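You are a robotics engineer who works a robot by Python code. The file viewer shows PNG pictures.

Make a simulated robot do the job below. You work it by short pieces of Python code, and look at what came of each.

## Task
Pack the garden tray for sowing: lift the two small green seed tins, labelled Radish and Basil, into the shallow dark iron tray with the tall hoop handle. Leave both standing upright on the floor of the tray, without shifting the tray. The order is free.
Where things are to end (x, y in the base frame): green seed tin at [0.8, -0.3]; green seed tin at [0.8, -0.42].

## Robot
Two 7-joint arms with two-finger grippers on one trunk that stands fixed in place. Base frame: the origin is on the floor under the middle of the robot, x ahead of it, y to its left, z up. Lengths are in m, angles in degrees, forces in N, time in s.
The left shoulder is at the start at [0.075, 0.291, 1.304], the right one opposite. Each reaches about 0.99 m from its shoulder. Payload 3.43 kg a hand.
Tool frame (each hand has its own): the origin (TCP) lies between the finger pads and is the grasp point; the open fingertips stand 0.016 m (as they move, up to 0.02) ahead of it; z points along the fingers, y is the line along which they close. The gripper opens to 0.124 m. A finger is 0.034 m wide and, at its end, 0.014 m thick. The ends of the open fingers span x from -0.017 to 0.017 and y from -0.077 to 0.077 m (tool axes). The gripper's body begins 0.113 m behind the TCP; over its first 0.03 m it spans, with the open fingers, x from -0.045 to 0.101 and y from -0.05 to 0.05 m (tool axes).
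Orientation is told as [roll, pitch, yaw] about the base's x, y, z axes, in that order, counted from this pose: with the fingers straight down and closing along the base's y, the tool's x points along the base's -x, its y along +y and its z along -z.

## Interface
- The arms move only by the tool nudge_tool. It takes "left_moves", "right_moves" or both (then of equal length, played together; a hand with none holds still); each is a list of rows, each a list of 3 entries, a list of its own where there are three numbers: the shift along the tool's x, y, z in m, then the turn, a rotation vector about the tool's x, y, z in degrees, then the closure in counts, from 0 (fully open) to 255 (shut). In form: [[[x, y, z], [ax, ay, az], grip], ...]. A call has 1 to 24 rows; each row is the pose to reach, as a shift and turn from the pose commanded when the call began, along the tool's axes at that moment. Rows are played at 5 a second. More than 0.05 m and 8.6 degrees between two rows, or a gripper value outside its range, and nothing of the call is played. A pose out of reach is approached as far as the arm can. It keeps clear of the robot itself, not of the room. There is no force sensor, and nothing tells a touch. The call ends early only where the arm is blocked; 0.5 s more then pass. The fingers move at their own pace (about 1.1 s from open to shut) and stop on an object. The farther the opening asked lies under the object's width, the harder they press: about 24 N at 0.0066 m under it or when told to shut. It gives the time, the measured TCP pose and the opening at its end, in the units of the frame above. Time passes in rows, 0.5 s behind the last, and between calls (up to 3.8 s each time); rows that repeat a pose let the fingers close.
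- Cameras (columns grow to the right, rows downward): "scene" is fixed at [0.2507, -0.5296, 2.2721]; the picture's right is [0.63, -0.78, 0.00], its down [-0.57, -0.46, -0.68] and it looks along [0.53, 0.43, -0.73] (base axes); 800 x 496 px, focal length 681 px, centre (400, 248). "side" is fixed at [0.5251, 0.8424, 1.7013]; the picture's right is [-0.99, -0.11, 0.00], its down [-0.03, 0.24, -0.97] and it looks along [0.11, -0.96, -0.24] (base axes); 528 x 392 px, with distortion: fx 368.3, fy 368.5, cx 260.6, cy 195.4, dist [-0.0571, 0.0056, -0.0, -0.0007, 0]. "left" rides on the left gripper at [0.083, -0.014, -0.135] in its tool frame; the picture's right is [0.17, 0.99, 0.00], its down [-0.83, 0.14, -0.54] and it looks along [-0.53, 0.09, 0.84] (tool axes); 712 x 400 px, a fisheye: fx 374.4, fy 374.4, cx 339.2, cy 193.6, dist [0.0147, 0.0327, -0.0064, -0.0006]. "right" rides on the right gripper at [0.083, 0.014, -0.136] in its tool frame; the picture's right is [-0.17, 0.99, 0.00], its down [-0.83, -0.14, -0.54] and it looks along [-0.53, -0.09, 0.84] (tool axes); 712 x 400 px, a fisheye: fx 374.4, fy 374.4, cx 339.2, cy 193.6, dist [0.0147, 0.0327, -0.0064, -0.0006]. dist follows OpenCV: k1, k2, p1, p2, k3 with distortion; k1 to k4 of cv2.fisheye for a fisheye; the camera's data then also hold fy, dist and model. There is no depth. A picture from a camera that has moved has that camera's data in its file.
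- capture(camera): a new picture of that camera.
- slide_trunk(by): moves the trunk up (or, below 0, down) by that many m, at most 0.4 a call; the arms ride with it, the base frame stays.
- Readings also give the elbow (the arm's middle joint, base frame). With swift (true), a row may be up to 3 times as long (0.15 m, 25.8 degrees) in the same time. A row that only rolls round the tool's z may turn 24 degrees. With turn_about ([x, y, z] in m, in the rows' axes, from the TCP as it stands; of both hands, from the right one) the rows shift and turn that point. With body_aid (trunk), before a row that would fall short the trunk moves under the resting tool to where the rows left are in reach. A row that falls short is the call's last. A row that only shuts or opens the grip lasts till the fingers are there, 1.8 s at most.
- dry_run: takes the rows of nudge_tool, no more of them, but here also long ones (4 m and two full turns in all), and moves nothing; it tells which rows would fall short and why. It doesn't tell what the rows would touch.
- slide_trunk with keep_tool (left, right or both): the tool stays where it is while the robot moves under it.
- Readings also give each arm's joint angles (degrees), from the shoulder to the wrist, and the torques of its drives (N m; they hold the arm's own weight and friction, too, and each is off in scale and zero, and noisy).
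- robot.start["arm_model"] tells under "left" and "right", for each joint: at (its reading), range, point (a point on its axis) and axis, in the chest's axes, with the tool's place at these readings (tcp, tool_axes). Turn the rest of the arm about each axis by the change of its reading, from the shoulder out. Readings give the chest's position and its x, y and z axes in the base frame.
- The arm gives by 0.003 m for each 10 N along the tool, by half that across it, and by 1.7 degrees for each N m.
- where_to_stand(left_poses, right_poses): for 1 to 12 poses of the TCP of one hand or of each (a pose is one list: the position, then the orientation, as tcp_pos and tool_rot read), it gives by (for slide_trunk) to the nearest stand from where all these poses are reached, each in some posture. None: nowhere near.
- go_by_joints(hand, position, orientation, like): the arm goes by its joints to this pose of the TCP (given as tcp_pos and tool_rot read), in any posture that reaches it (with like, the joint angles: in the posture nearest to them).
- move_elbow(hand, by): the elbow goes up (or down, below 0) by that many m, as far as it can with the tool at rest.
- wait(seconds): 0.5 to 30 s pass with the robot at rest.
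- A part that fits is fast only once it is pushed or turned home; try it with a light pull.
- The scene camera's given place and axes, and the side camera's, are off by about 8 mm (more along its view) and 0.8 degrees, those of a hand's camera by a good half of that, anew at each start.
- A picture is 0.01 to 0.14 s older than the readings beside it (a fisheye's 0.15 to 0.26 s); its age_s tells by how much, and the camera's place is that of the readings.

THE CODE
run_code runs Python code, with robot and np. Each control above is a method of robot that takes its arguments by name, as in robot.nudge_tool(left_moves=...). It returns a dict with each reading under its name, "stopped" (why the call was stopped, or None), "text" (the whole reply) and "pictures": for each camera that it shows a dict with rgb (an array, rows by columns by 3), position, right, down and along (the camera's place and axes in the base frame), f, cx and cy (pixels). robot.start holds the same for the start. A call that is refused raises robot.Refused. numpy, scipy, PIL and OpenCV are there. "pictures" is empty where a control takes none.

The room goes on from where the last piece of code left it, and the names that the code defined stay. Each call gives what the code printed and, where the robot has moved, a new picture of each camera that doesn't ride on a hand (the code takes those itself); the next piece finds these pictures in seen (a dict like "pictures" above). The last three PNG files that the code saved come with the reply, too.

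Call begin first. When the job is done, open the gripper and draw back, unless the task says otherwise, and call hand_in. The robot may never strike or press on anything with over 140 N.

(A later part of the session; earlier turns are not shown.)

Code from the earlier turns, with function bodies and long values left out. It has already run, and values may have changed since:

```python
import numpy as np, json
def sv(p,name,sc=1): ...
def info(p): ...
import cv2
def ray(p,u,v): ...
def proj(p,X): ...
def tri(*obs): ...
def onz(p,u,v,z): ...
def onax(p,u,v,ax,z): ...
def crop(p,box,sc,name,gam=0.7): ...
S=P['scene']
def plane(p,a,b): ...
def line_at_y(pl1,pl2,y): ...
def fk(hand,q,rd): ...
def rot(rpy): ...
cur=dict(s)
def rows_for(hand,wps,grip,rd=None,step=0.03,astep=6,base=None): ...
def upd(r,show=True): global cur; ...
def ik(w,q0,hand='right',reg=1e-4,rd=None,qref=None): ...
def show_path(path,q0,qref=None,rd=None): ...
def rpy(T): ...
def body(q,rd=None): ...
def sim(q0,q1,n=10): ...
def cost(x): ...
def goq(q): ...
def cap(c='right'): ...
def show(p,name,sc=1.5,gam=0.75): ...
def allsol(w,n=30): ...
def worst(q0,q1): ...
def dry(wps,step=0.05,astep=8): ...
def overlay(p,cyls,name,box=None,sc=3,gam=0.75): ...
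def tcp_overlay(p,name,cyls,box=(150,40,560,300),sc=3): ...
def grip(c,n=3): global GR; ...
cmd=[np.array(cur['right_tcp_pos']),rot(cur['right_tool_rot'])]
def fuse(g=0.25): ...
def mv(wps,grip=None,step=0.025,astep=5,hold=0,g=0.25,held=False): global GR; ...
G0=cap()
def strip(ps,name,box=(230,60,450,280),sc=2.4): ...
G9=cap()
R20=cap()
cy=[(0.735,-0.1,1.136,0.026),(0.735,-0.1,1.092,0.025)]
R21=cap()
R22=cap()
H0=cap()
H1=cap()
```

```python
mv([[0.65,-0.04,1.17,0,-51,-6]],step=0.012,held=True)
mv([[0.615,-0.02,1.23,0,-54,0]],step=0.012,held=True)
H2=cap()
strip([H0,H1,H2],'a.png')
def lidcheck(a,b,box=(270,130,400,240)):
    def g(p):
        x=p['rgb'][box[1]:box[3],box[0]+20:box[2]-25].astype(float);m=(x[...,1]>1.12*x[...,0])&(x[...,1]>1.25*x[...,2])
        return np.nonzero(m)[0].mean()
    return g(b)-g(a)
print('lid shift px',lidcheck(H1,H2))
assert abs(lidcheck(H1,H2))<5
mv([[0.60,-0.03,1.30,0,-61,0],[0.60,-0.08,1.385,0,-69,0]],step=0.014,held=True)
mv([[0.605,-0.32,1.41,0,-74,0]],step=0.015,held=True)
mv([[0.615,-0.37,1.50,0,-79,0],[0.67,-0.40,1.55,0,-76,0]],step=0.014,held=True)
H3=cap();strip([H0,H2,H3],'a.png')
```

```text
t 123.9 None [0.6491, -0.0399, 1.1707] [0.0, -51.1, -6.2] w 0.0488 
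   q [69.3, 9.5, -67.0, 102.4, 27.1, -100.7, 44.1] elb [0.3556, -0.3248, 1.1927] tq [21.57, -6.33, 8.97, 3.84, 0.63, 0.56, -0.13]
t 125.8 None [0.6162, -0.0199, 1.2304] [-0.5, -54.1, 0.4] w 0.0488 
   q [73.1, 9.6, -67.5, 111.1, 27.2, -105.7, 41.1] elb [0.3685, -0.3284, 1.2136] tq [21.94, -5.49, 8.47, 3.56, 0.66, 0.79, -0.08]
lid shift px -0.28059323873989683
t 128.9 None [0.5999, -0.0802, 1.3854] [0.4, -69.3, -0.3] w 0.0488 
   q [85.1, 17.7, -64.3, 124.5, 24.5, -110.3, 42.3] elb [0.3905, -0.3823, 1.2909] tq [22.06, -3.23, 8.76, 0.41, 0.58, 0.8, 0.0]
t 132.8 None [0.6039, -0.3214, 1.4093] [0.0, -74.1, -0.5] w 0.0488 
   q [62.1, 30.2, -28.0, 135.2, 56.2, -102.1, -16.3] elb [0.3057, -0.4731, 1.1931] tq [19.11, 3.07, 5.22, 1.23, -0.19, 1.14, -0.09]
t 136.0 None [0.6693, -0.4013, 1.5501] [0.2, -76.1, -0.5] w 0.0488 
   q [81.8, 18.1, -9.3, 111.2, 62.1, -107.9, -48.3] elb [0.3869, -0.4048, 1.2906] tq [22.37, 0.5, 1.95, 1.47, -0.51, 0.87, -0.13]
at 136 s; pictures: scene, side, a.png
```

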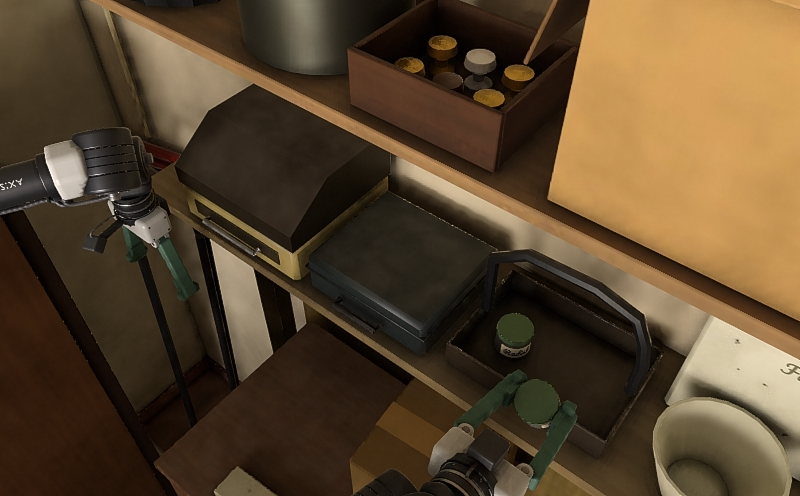

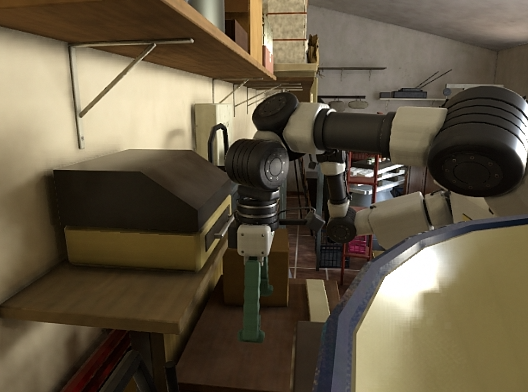

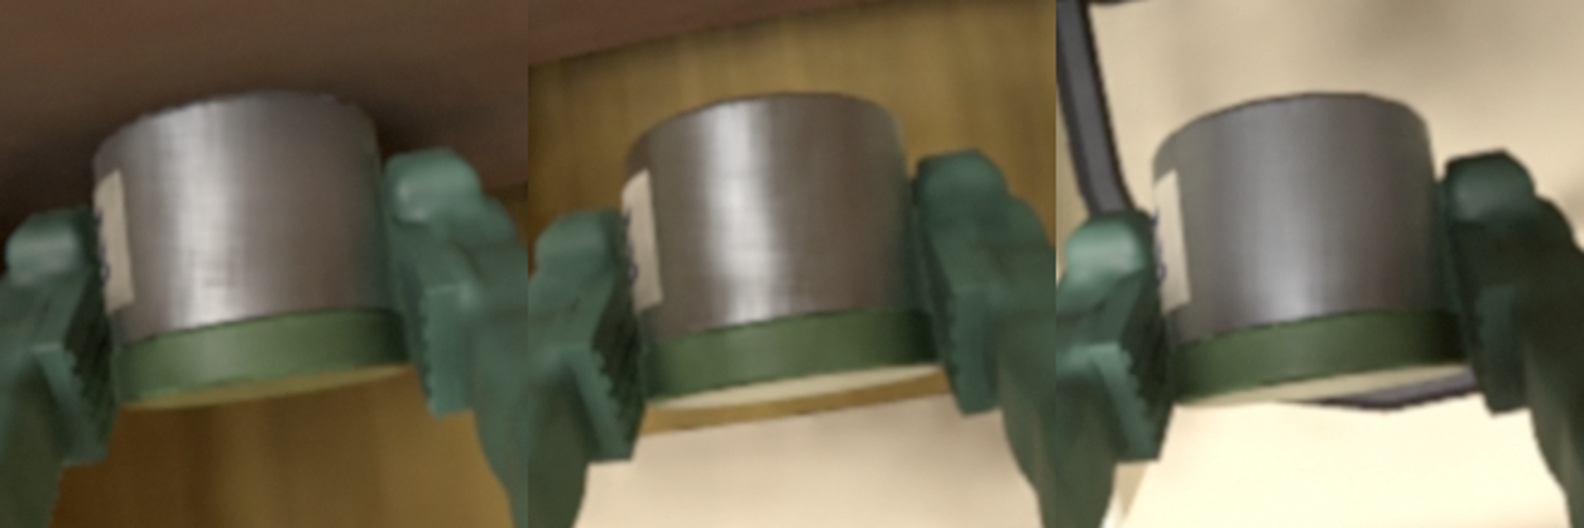

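```python
mv([[0.75,-0.405,1.54,0,-62,0],[0.801,-0.408,1.51,0,-51,0]],step=0.012,astep=3,held=True)
mv([[0.801,-0.413,1.483,0,-50,0]],step=0.007,held=True,hold=1)
H4=cap();show(H4,'a.png',2,0.6)
crop(cap('scene'),(480,270,680,460),6,'b.png',0.5)
```

```text
t 138.9 None [0.7999, -0.4048, 1.5088] [-0.3, -50.8, 0.3] w 0.0488 
   q [99.3, 7.9, -4.7, 64.1, 52.3, -101.5, -52.3] elb [0.4196, -0.3379, 1.399] tq [28.7, -1.08, 0.1, 4.91, -0.63, 0.46, -0.21]
t 140.1 None [0.7995, -0.4117, 1.4821] [-0.2, -50.2, 0.2] w 0.0488 
   q [96.1, 8.2, -3.5, 66.3, 52.2, -101.2, -53.0] elb [0.4158, -0.3434, 1.3777] tq [28.14, -1.86, 0.54, 5.17, -0.61, 0.61, -0.19]
at 140 s; pictures: scene, side, a.png, b.png
```

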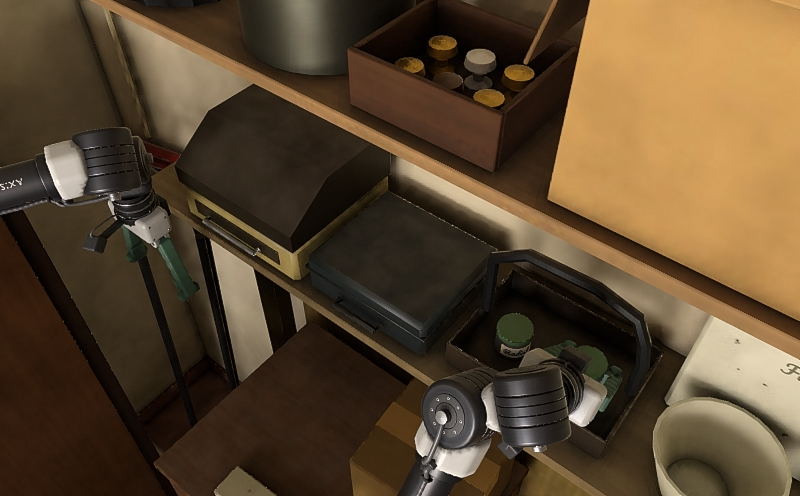

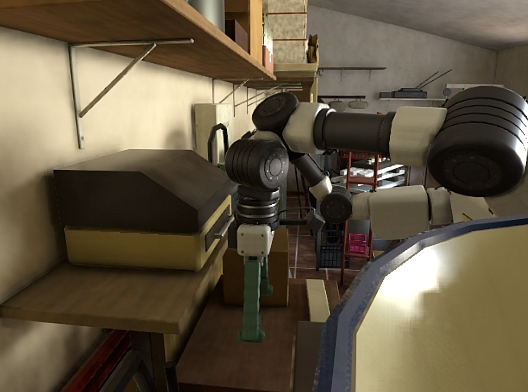

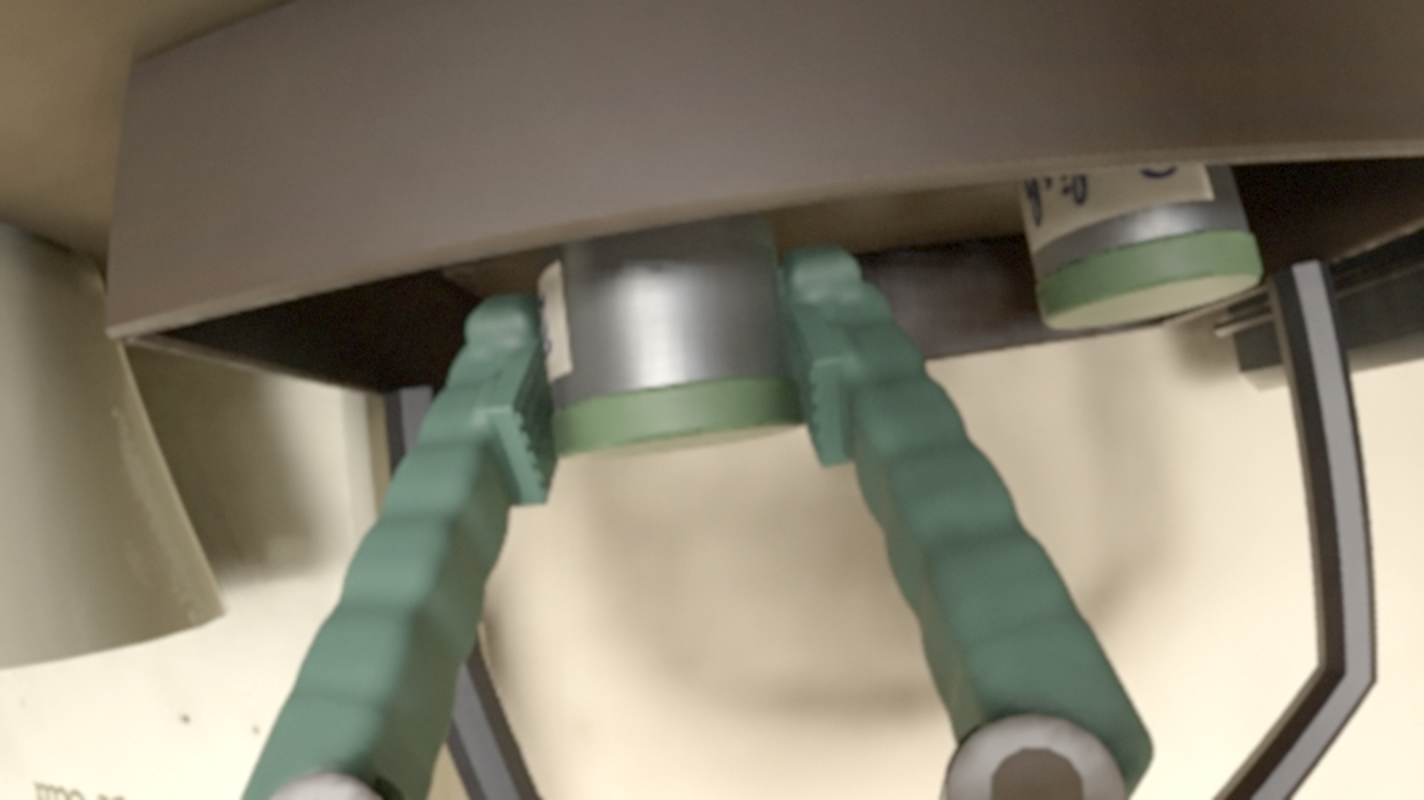

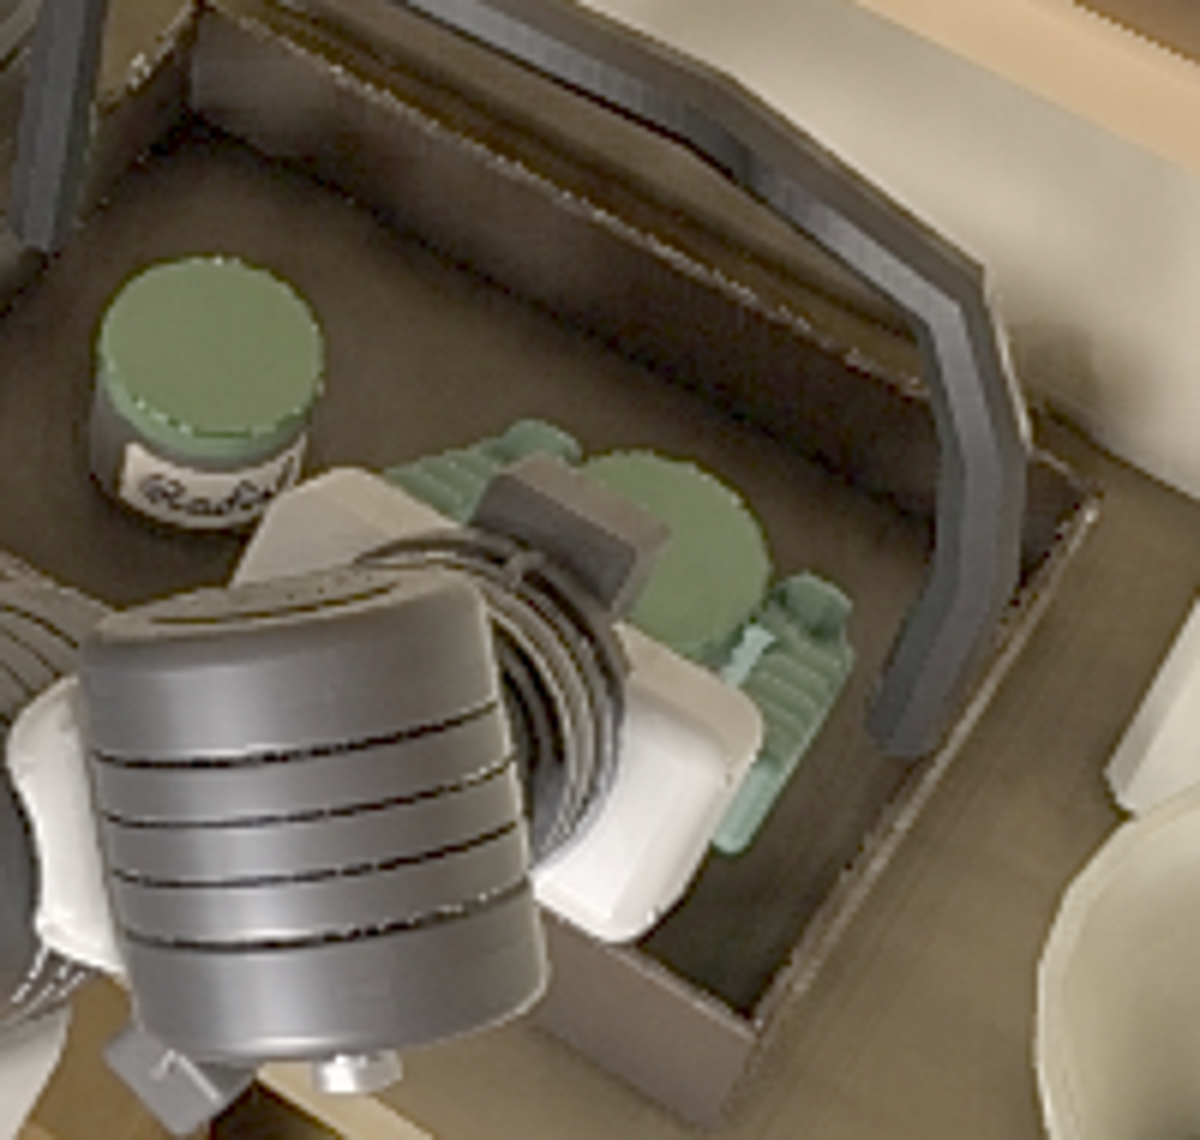

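```python
print(cmd[0])
tq0=None
for z in (1.475,1.470,1.4675,1.4655,1.464,1.4625,1.461,1.4595):
    mv([[0.801,-0.416,z,0,-50,0]],step=0.004,held=True,hold=1,g=0.1)
    tq=np.array(cur['right_joint torques'])
    if z==1.470: tq0=tq
    if tq0 is not None and tq0[0]-tq[0]>2.3: print('touch at',z);break
crop(cap('scene'),(480,270,680,460),6,'b.png',0.5)
```

```text
[ 0.800625 -0.412675  1.482775]
t 141.3 None [0.8007, -0.4163, 1.4739] [-0.1, -50.2, 0.2] w 0.0488 
   q [95.2, 8.3, -2.8, 66.9, 52.1, -100.9, -53.4] elb [0.4171, -0.345, 1.3729] tq [28.64, -1.7, -0.08, 5.13, -0.63, 0.55, -0.18]
t 141.9 None [0.8015, -0.4159, 1.4678] [-0.2, -50.2, 0.2] w 0.0488 
   q [94.6, 8.1, -2.5, 67.3, 52.1, -100.5, -53.6] elb [0.4193, -0.3442, 1.3668] tq [28.45, -1.7, 0.14, 5.61, -0.52, 0.47, -0.09]
t 142.5 None [0.8014, -0.4162, 1.4664] [0.5, -49.9, -0.4] w 0.0488 
   q [94.5, 8.1, -2.3, 67.2, 52.1, -100.8, -53.5] elb [0.4193, -0.3442, 1.3668] tq [28.39, -1.31, -0.1, 5.53, -0.64, 0.4, -0.09]
t 143.1 None [0.801, -0.4162, 1.4656] [0.4, -49.9, -0.1] w 0.0488 
   q [94.3, 8.2, -2.4, 67.5, 52.2, -100.8, -53.5] elb [0.4178, -0.3457, 1.3688] tq [26.4, -2.12, -0.14, 4.23, -0.52, 0.21, -0.04]
t 143.6 None [0.8007, -0.4161, 1.4655] [0.1, -50.1, 0.0] w 0.0488 
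   q [94.1, 8.2, -2.4, 67.8, 52.2, -100.7, -53.5] elb [0.4134, -0.3429, 1.3631] tq [23.5, -1.8, 0.16, 2.74, -0.33, -0.44, -0.05]
touch at 1.464
at 144 s; pictures: scene, side, b.png
```

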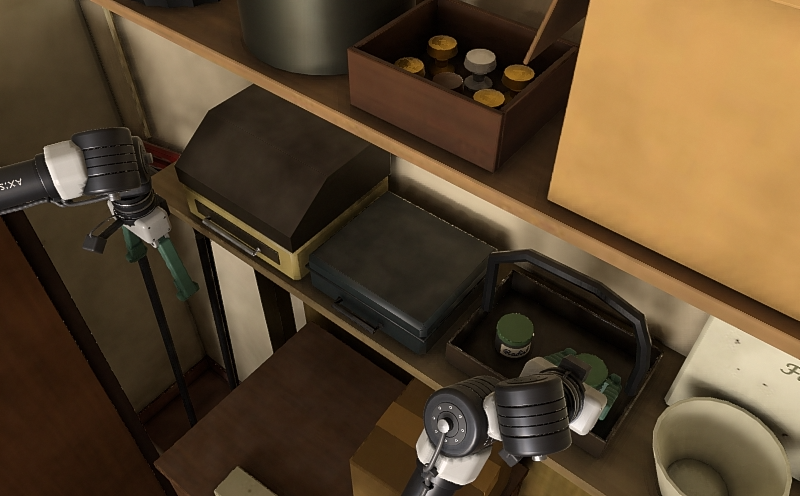

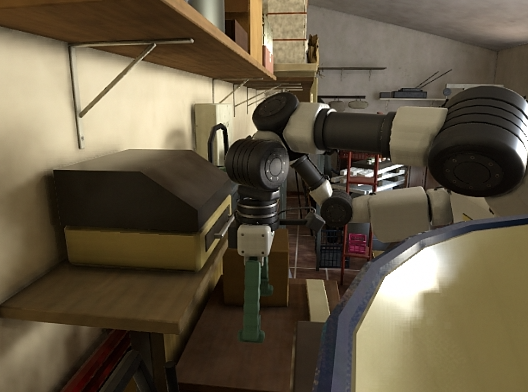

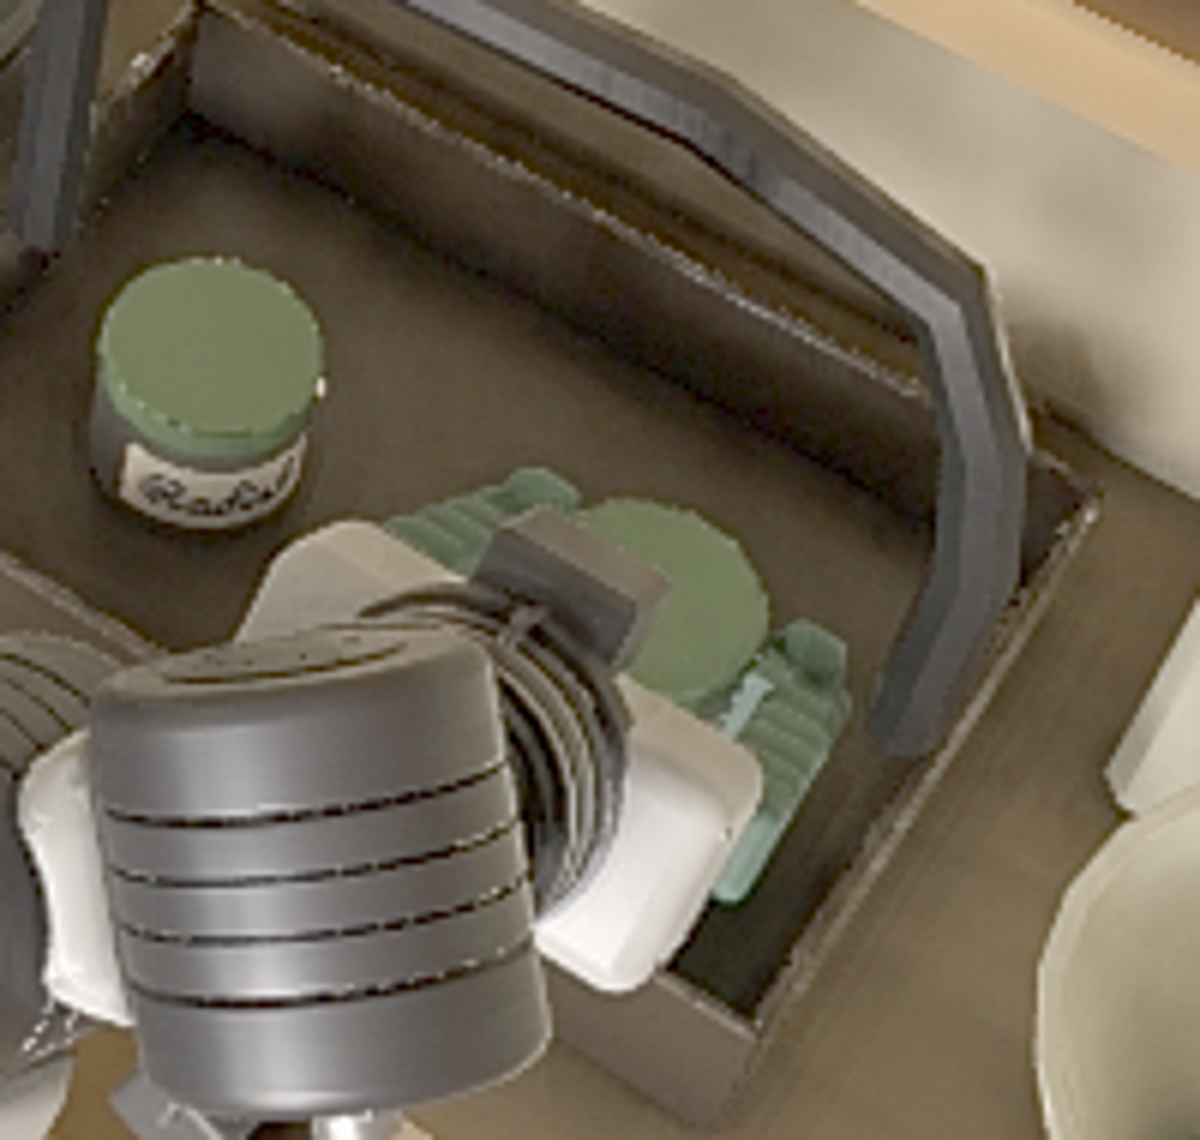

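```python
mv([[0.801,-0.416,1.4652,0,-50,0]],g=0.05)
grip(140,4)
mv([[0.787,-0.416,1.483,0,-50,0],[0.775,-0.416,1.51,0,-54,0]],step=0.005,g=0.2)
H5=cap();show(H5,'a.png',2,0.6)
mv([[0.745,-0.39,1.55,0,-63,0]],step=0.015,hold=1)
H6=cap();show(H6,'b.png',2,0.6)
mv([[0.67,-0.38,1.555,0,-76,0],[0.615,-0.40,1.51,0,-79,0]],step=0.02)
mv([[0.58,-0.50,1.42,0,-73,-15],[0.53,-0.58,1.38,0,-67,-32]],grip=0)
F=cap('scene');crop(F,(420,240,680,460),5,'c.png',0.5)
```

```text
t 144.1 None [0.8005, -0.4161, 1.4656] [0.2, -50.0, 0.0] w 0.0488 
   q [94.2, 8.2, -2.5, 67.7, 52.1, -100.9, -53.4] elb [0.4136, -0.3451, 1.3674] tq [26.39, -0.69, -0.08, 3.97, -0.55, 0.51, -0.12]
grip 0.0562 [0.8006, -0.4159, 1.4645] [0.2, -50.0, 0.0] None
t 148.4 None [0.7748, -0.4157, 1.5101] [0.0, -53.9, 0.0] w 0.0562 
   q [95.5, 11.3, -6.7, 73.5, 55.7, -105.9, -53.6] elb [0.4152, -0.3651, 1.375] tq [27.63, -1.84, 0.39, 3.94, -0.52, 0.43, -0.01]
t 149.7 None [0.7448, -0.3904, 1.548] [-0.1, -62.9, -0.1] w 0.0562 
   q [92.8, 12.5, -10.4, 86.4, 58.2, -107.0, -49.8] elb [0.4102, -0.3685, 1.3567] tq [26.25, -1.32, 1.93, 3.26, -0.53, 0.47, -0.14]
t 151.7 None [0.6134, -0.4011, 1.5107] [-0.7, -79.0, 0.8] w 0.0562 
   q [72.6, 25.0, -11.0, 125.9, 66.4, -110.3, -44.7] elb [0.3498, -0.4461, 1.2428] tq [20.1, 1.85, 3.47, 0.21, -0.4, 0.66, -0.05]
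t 154.4 None [0.5306, -0.5786, 1.3802] [0.5, -67.1, -32.1] w 0.1239 
   q [46.3, 56.8, -11.0, 132.5, 58.6, -107.6, -5.2] elb [0.1746, -0.6063, 1.2349] tq [13.95, 13.3, 6.77, 0.36, 0.06, 0.94, -0.02]
at 154 s; pictures: scene, side, a.png, b.png, c.png
```

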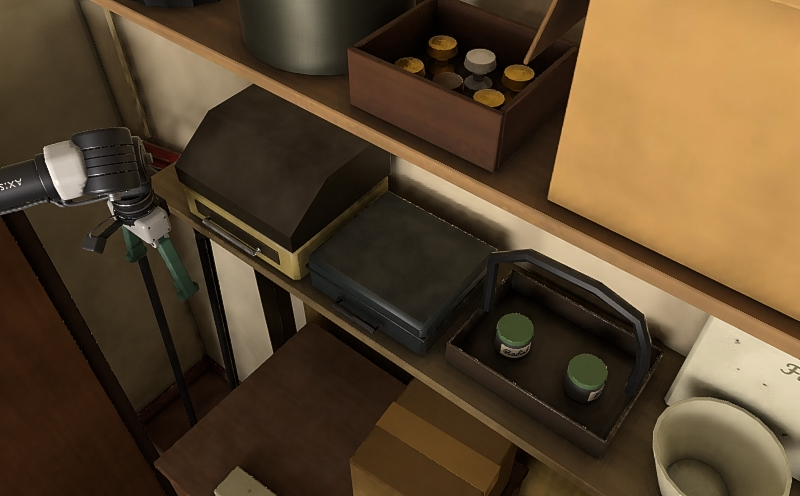

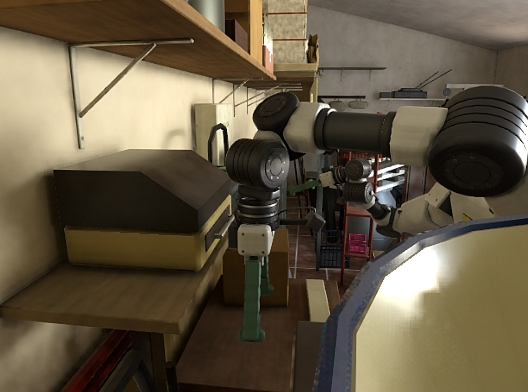

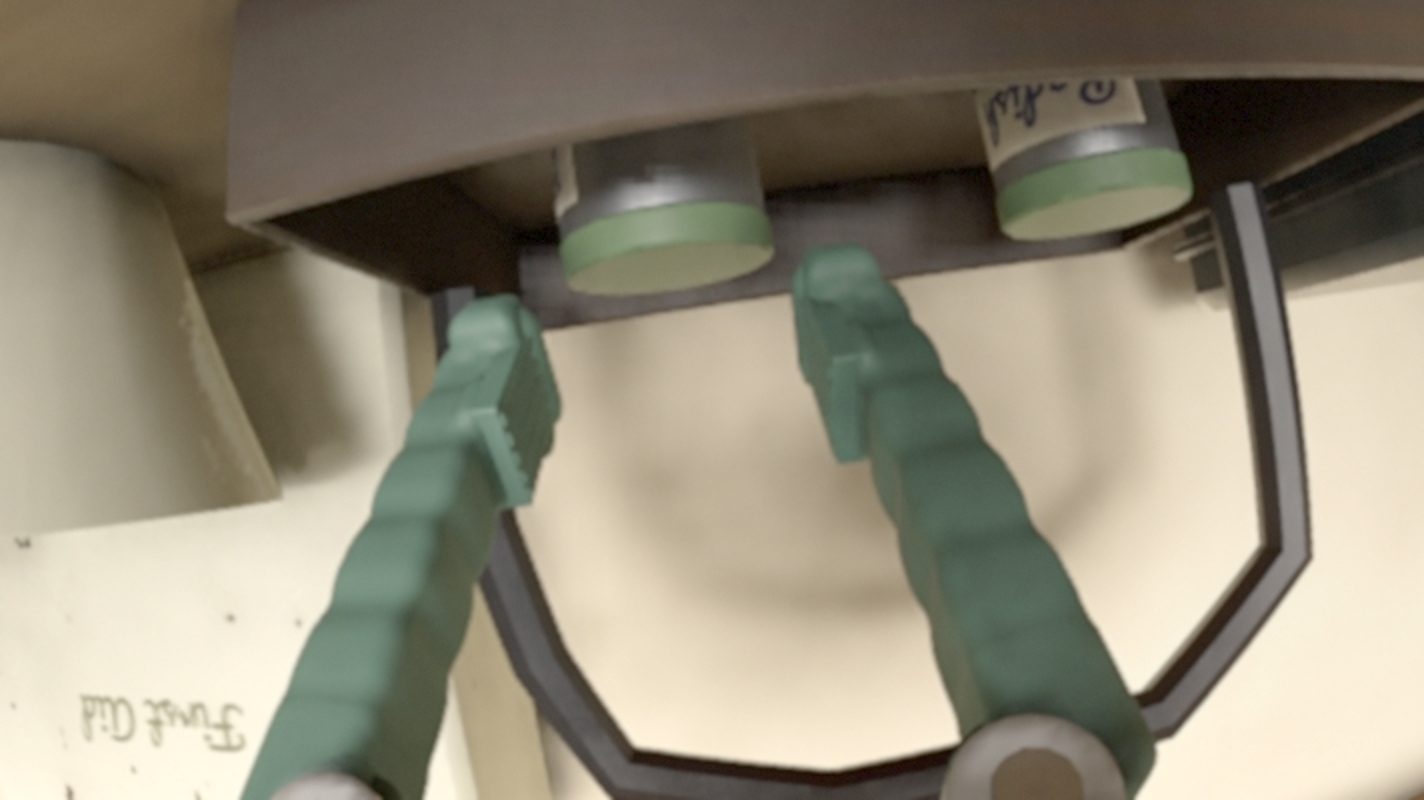

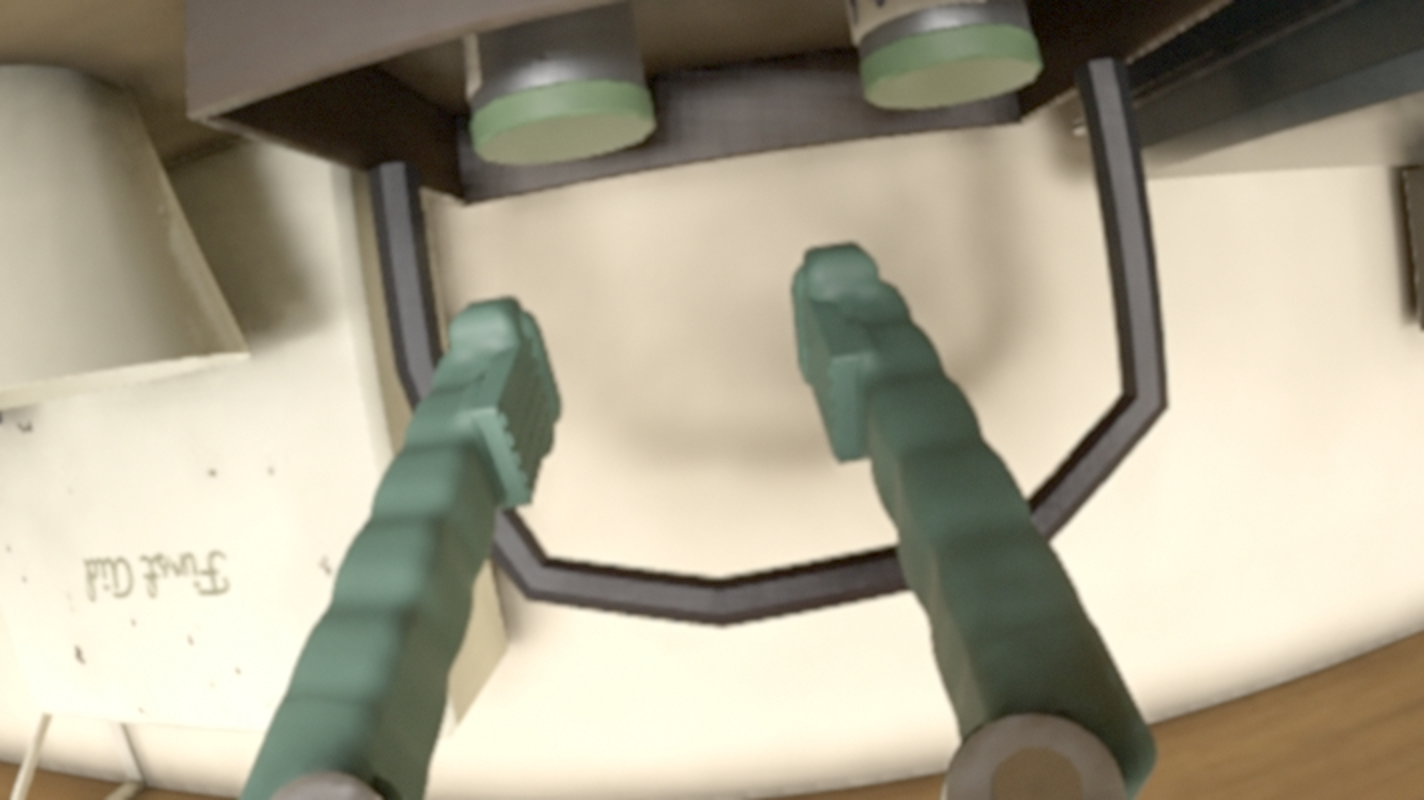

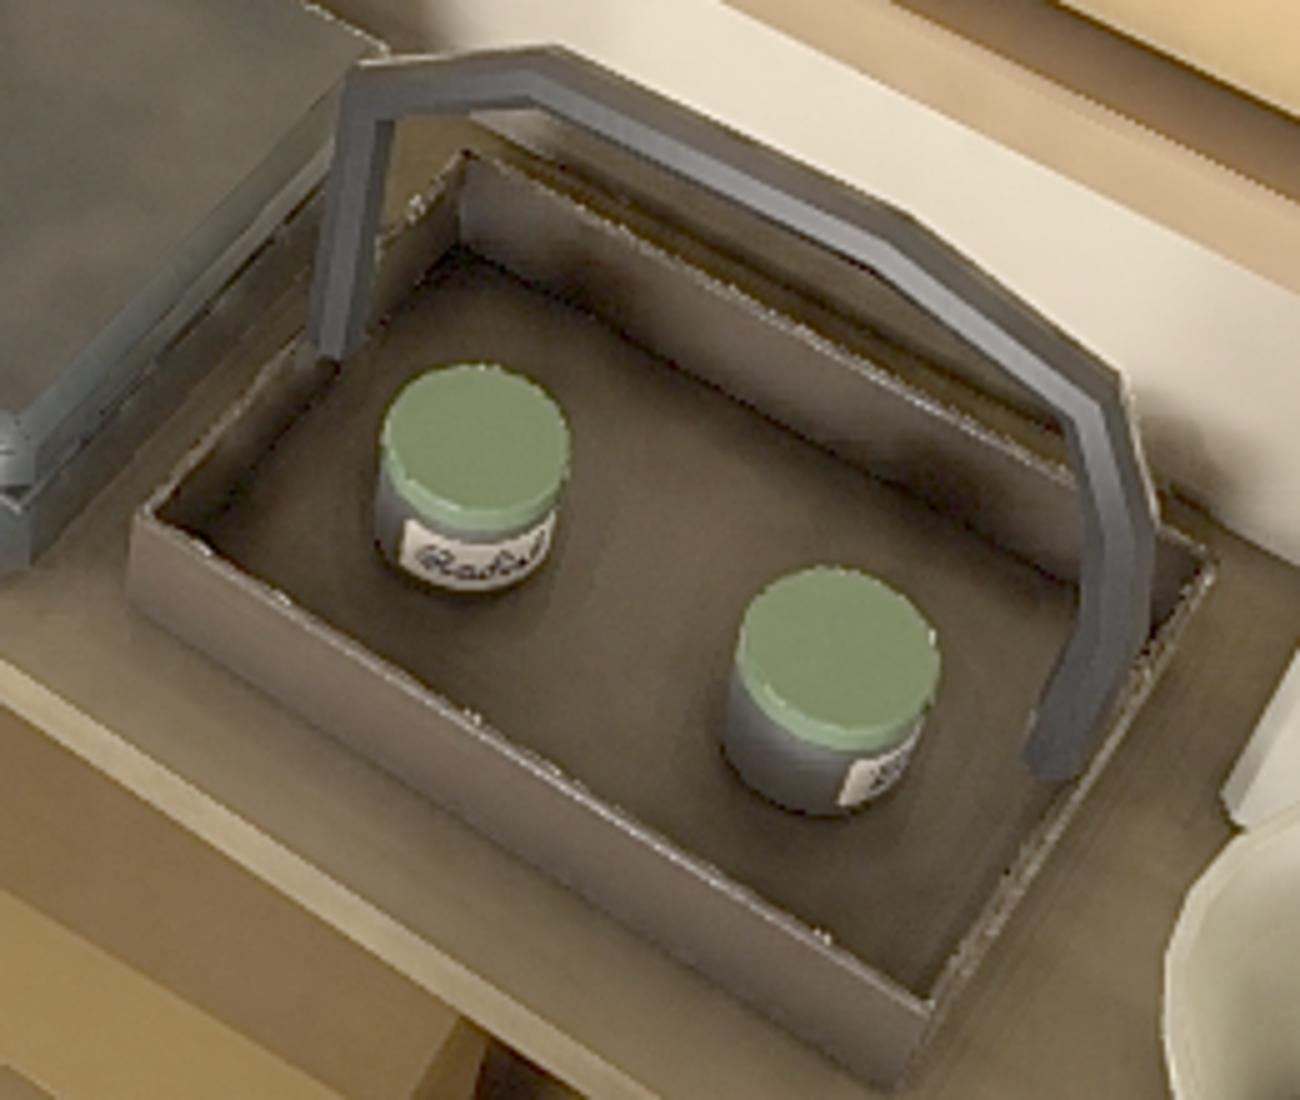

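```python
print('Radish',tri((G9,660/2,241/2),(H5,1098/2,211/2),(H6,955/2,81/2)))
print('Basil',tri((H5,670/2,268/2),(H6,565/2,138/2),),onz(H5,670/2,268/2,1.479),onz(H6,565/2,138/2,1.479))
def patch(p,u,v,h=14): return cv2.cvtColor(p['rgb'][v-h:v+h,u-h:u+h],cv2.COLOR_RGB2GRAY).astype(np.float32)
for n,(u,v) in dict(trayFR=(605,441),trayFL=(449,343),trayBR=(660,353),handle=(642,316),box=(414,380)).items():
    m=cv2.matchTemplate(patch(F,u,v,20),patch(S,u,v,14),cv2.TM_CCOEFF_NORMED);_,sc_,_,l=cv2.minMaxLoc(m);print(n,'shift px',(l[0]-6,l[1]-6),round(sc_,2))
```

```text
Radish (array([ 0.7981, -0.3015,  1.4792]), [0.0011, 0.0003, 0.0014])
Basil (array([ 0.7906, -0.4153,  1.4815]), [0.0007, 0.0007]) [ 0.8041 -0.4166  1.479 ] [ 0.7973 -0.4165  1.479 ]
trayFR shift px (0, 0) 0.93
trayFL shift px (0, 0) 0.84
trayBR shift px (0, 0) 0.98
handle shift px (0, 0) 0.98
box shift px (0, 0) 0.95
at 154 s; pictures: none, as the robot has not moved
```

Request:
hand_in()

```text
Handed in.
```

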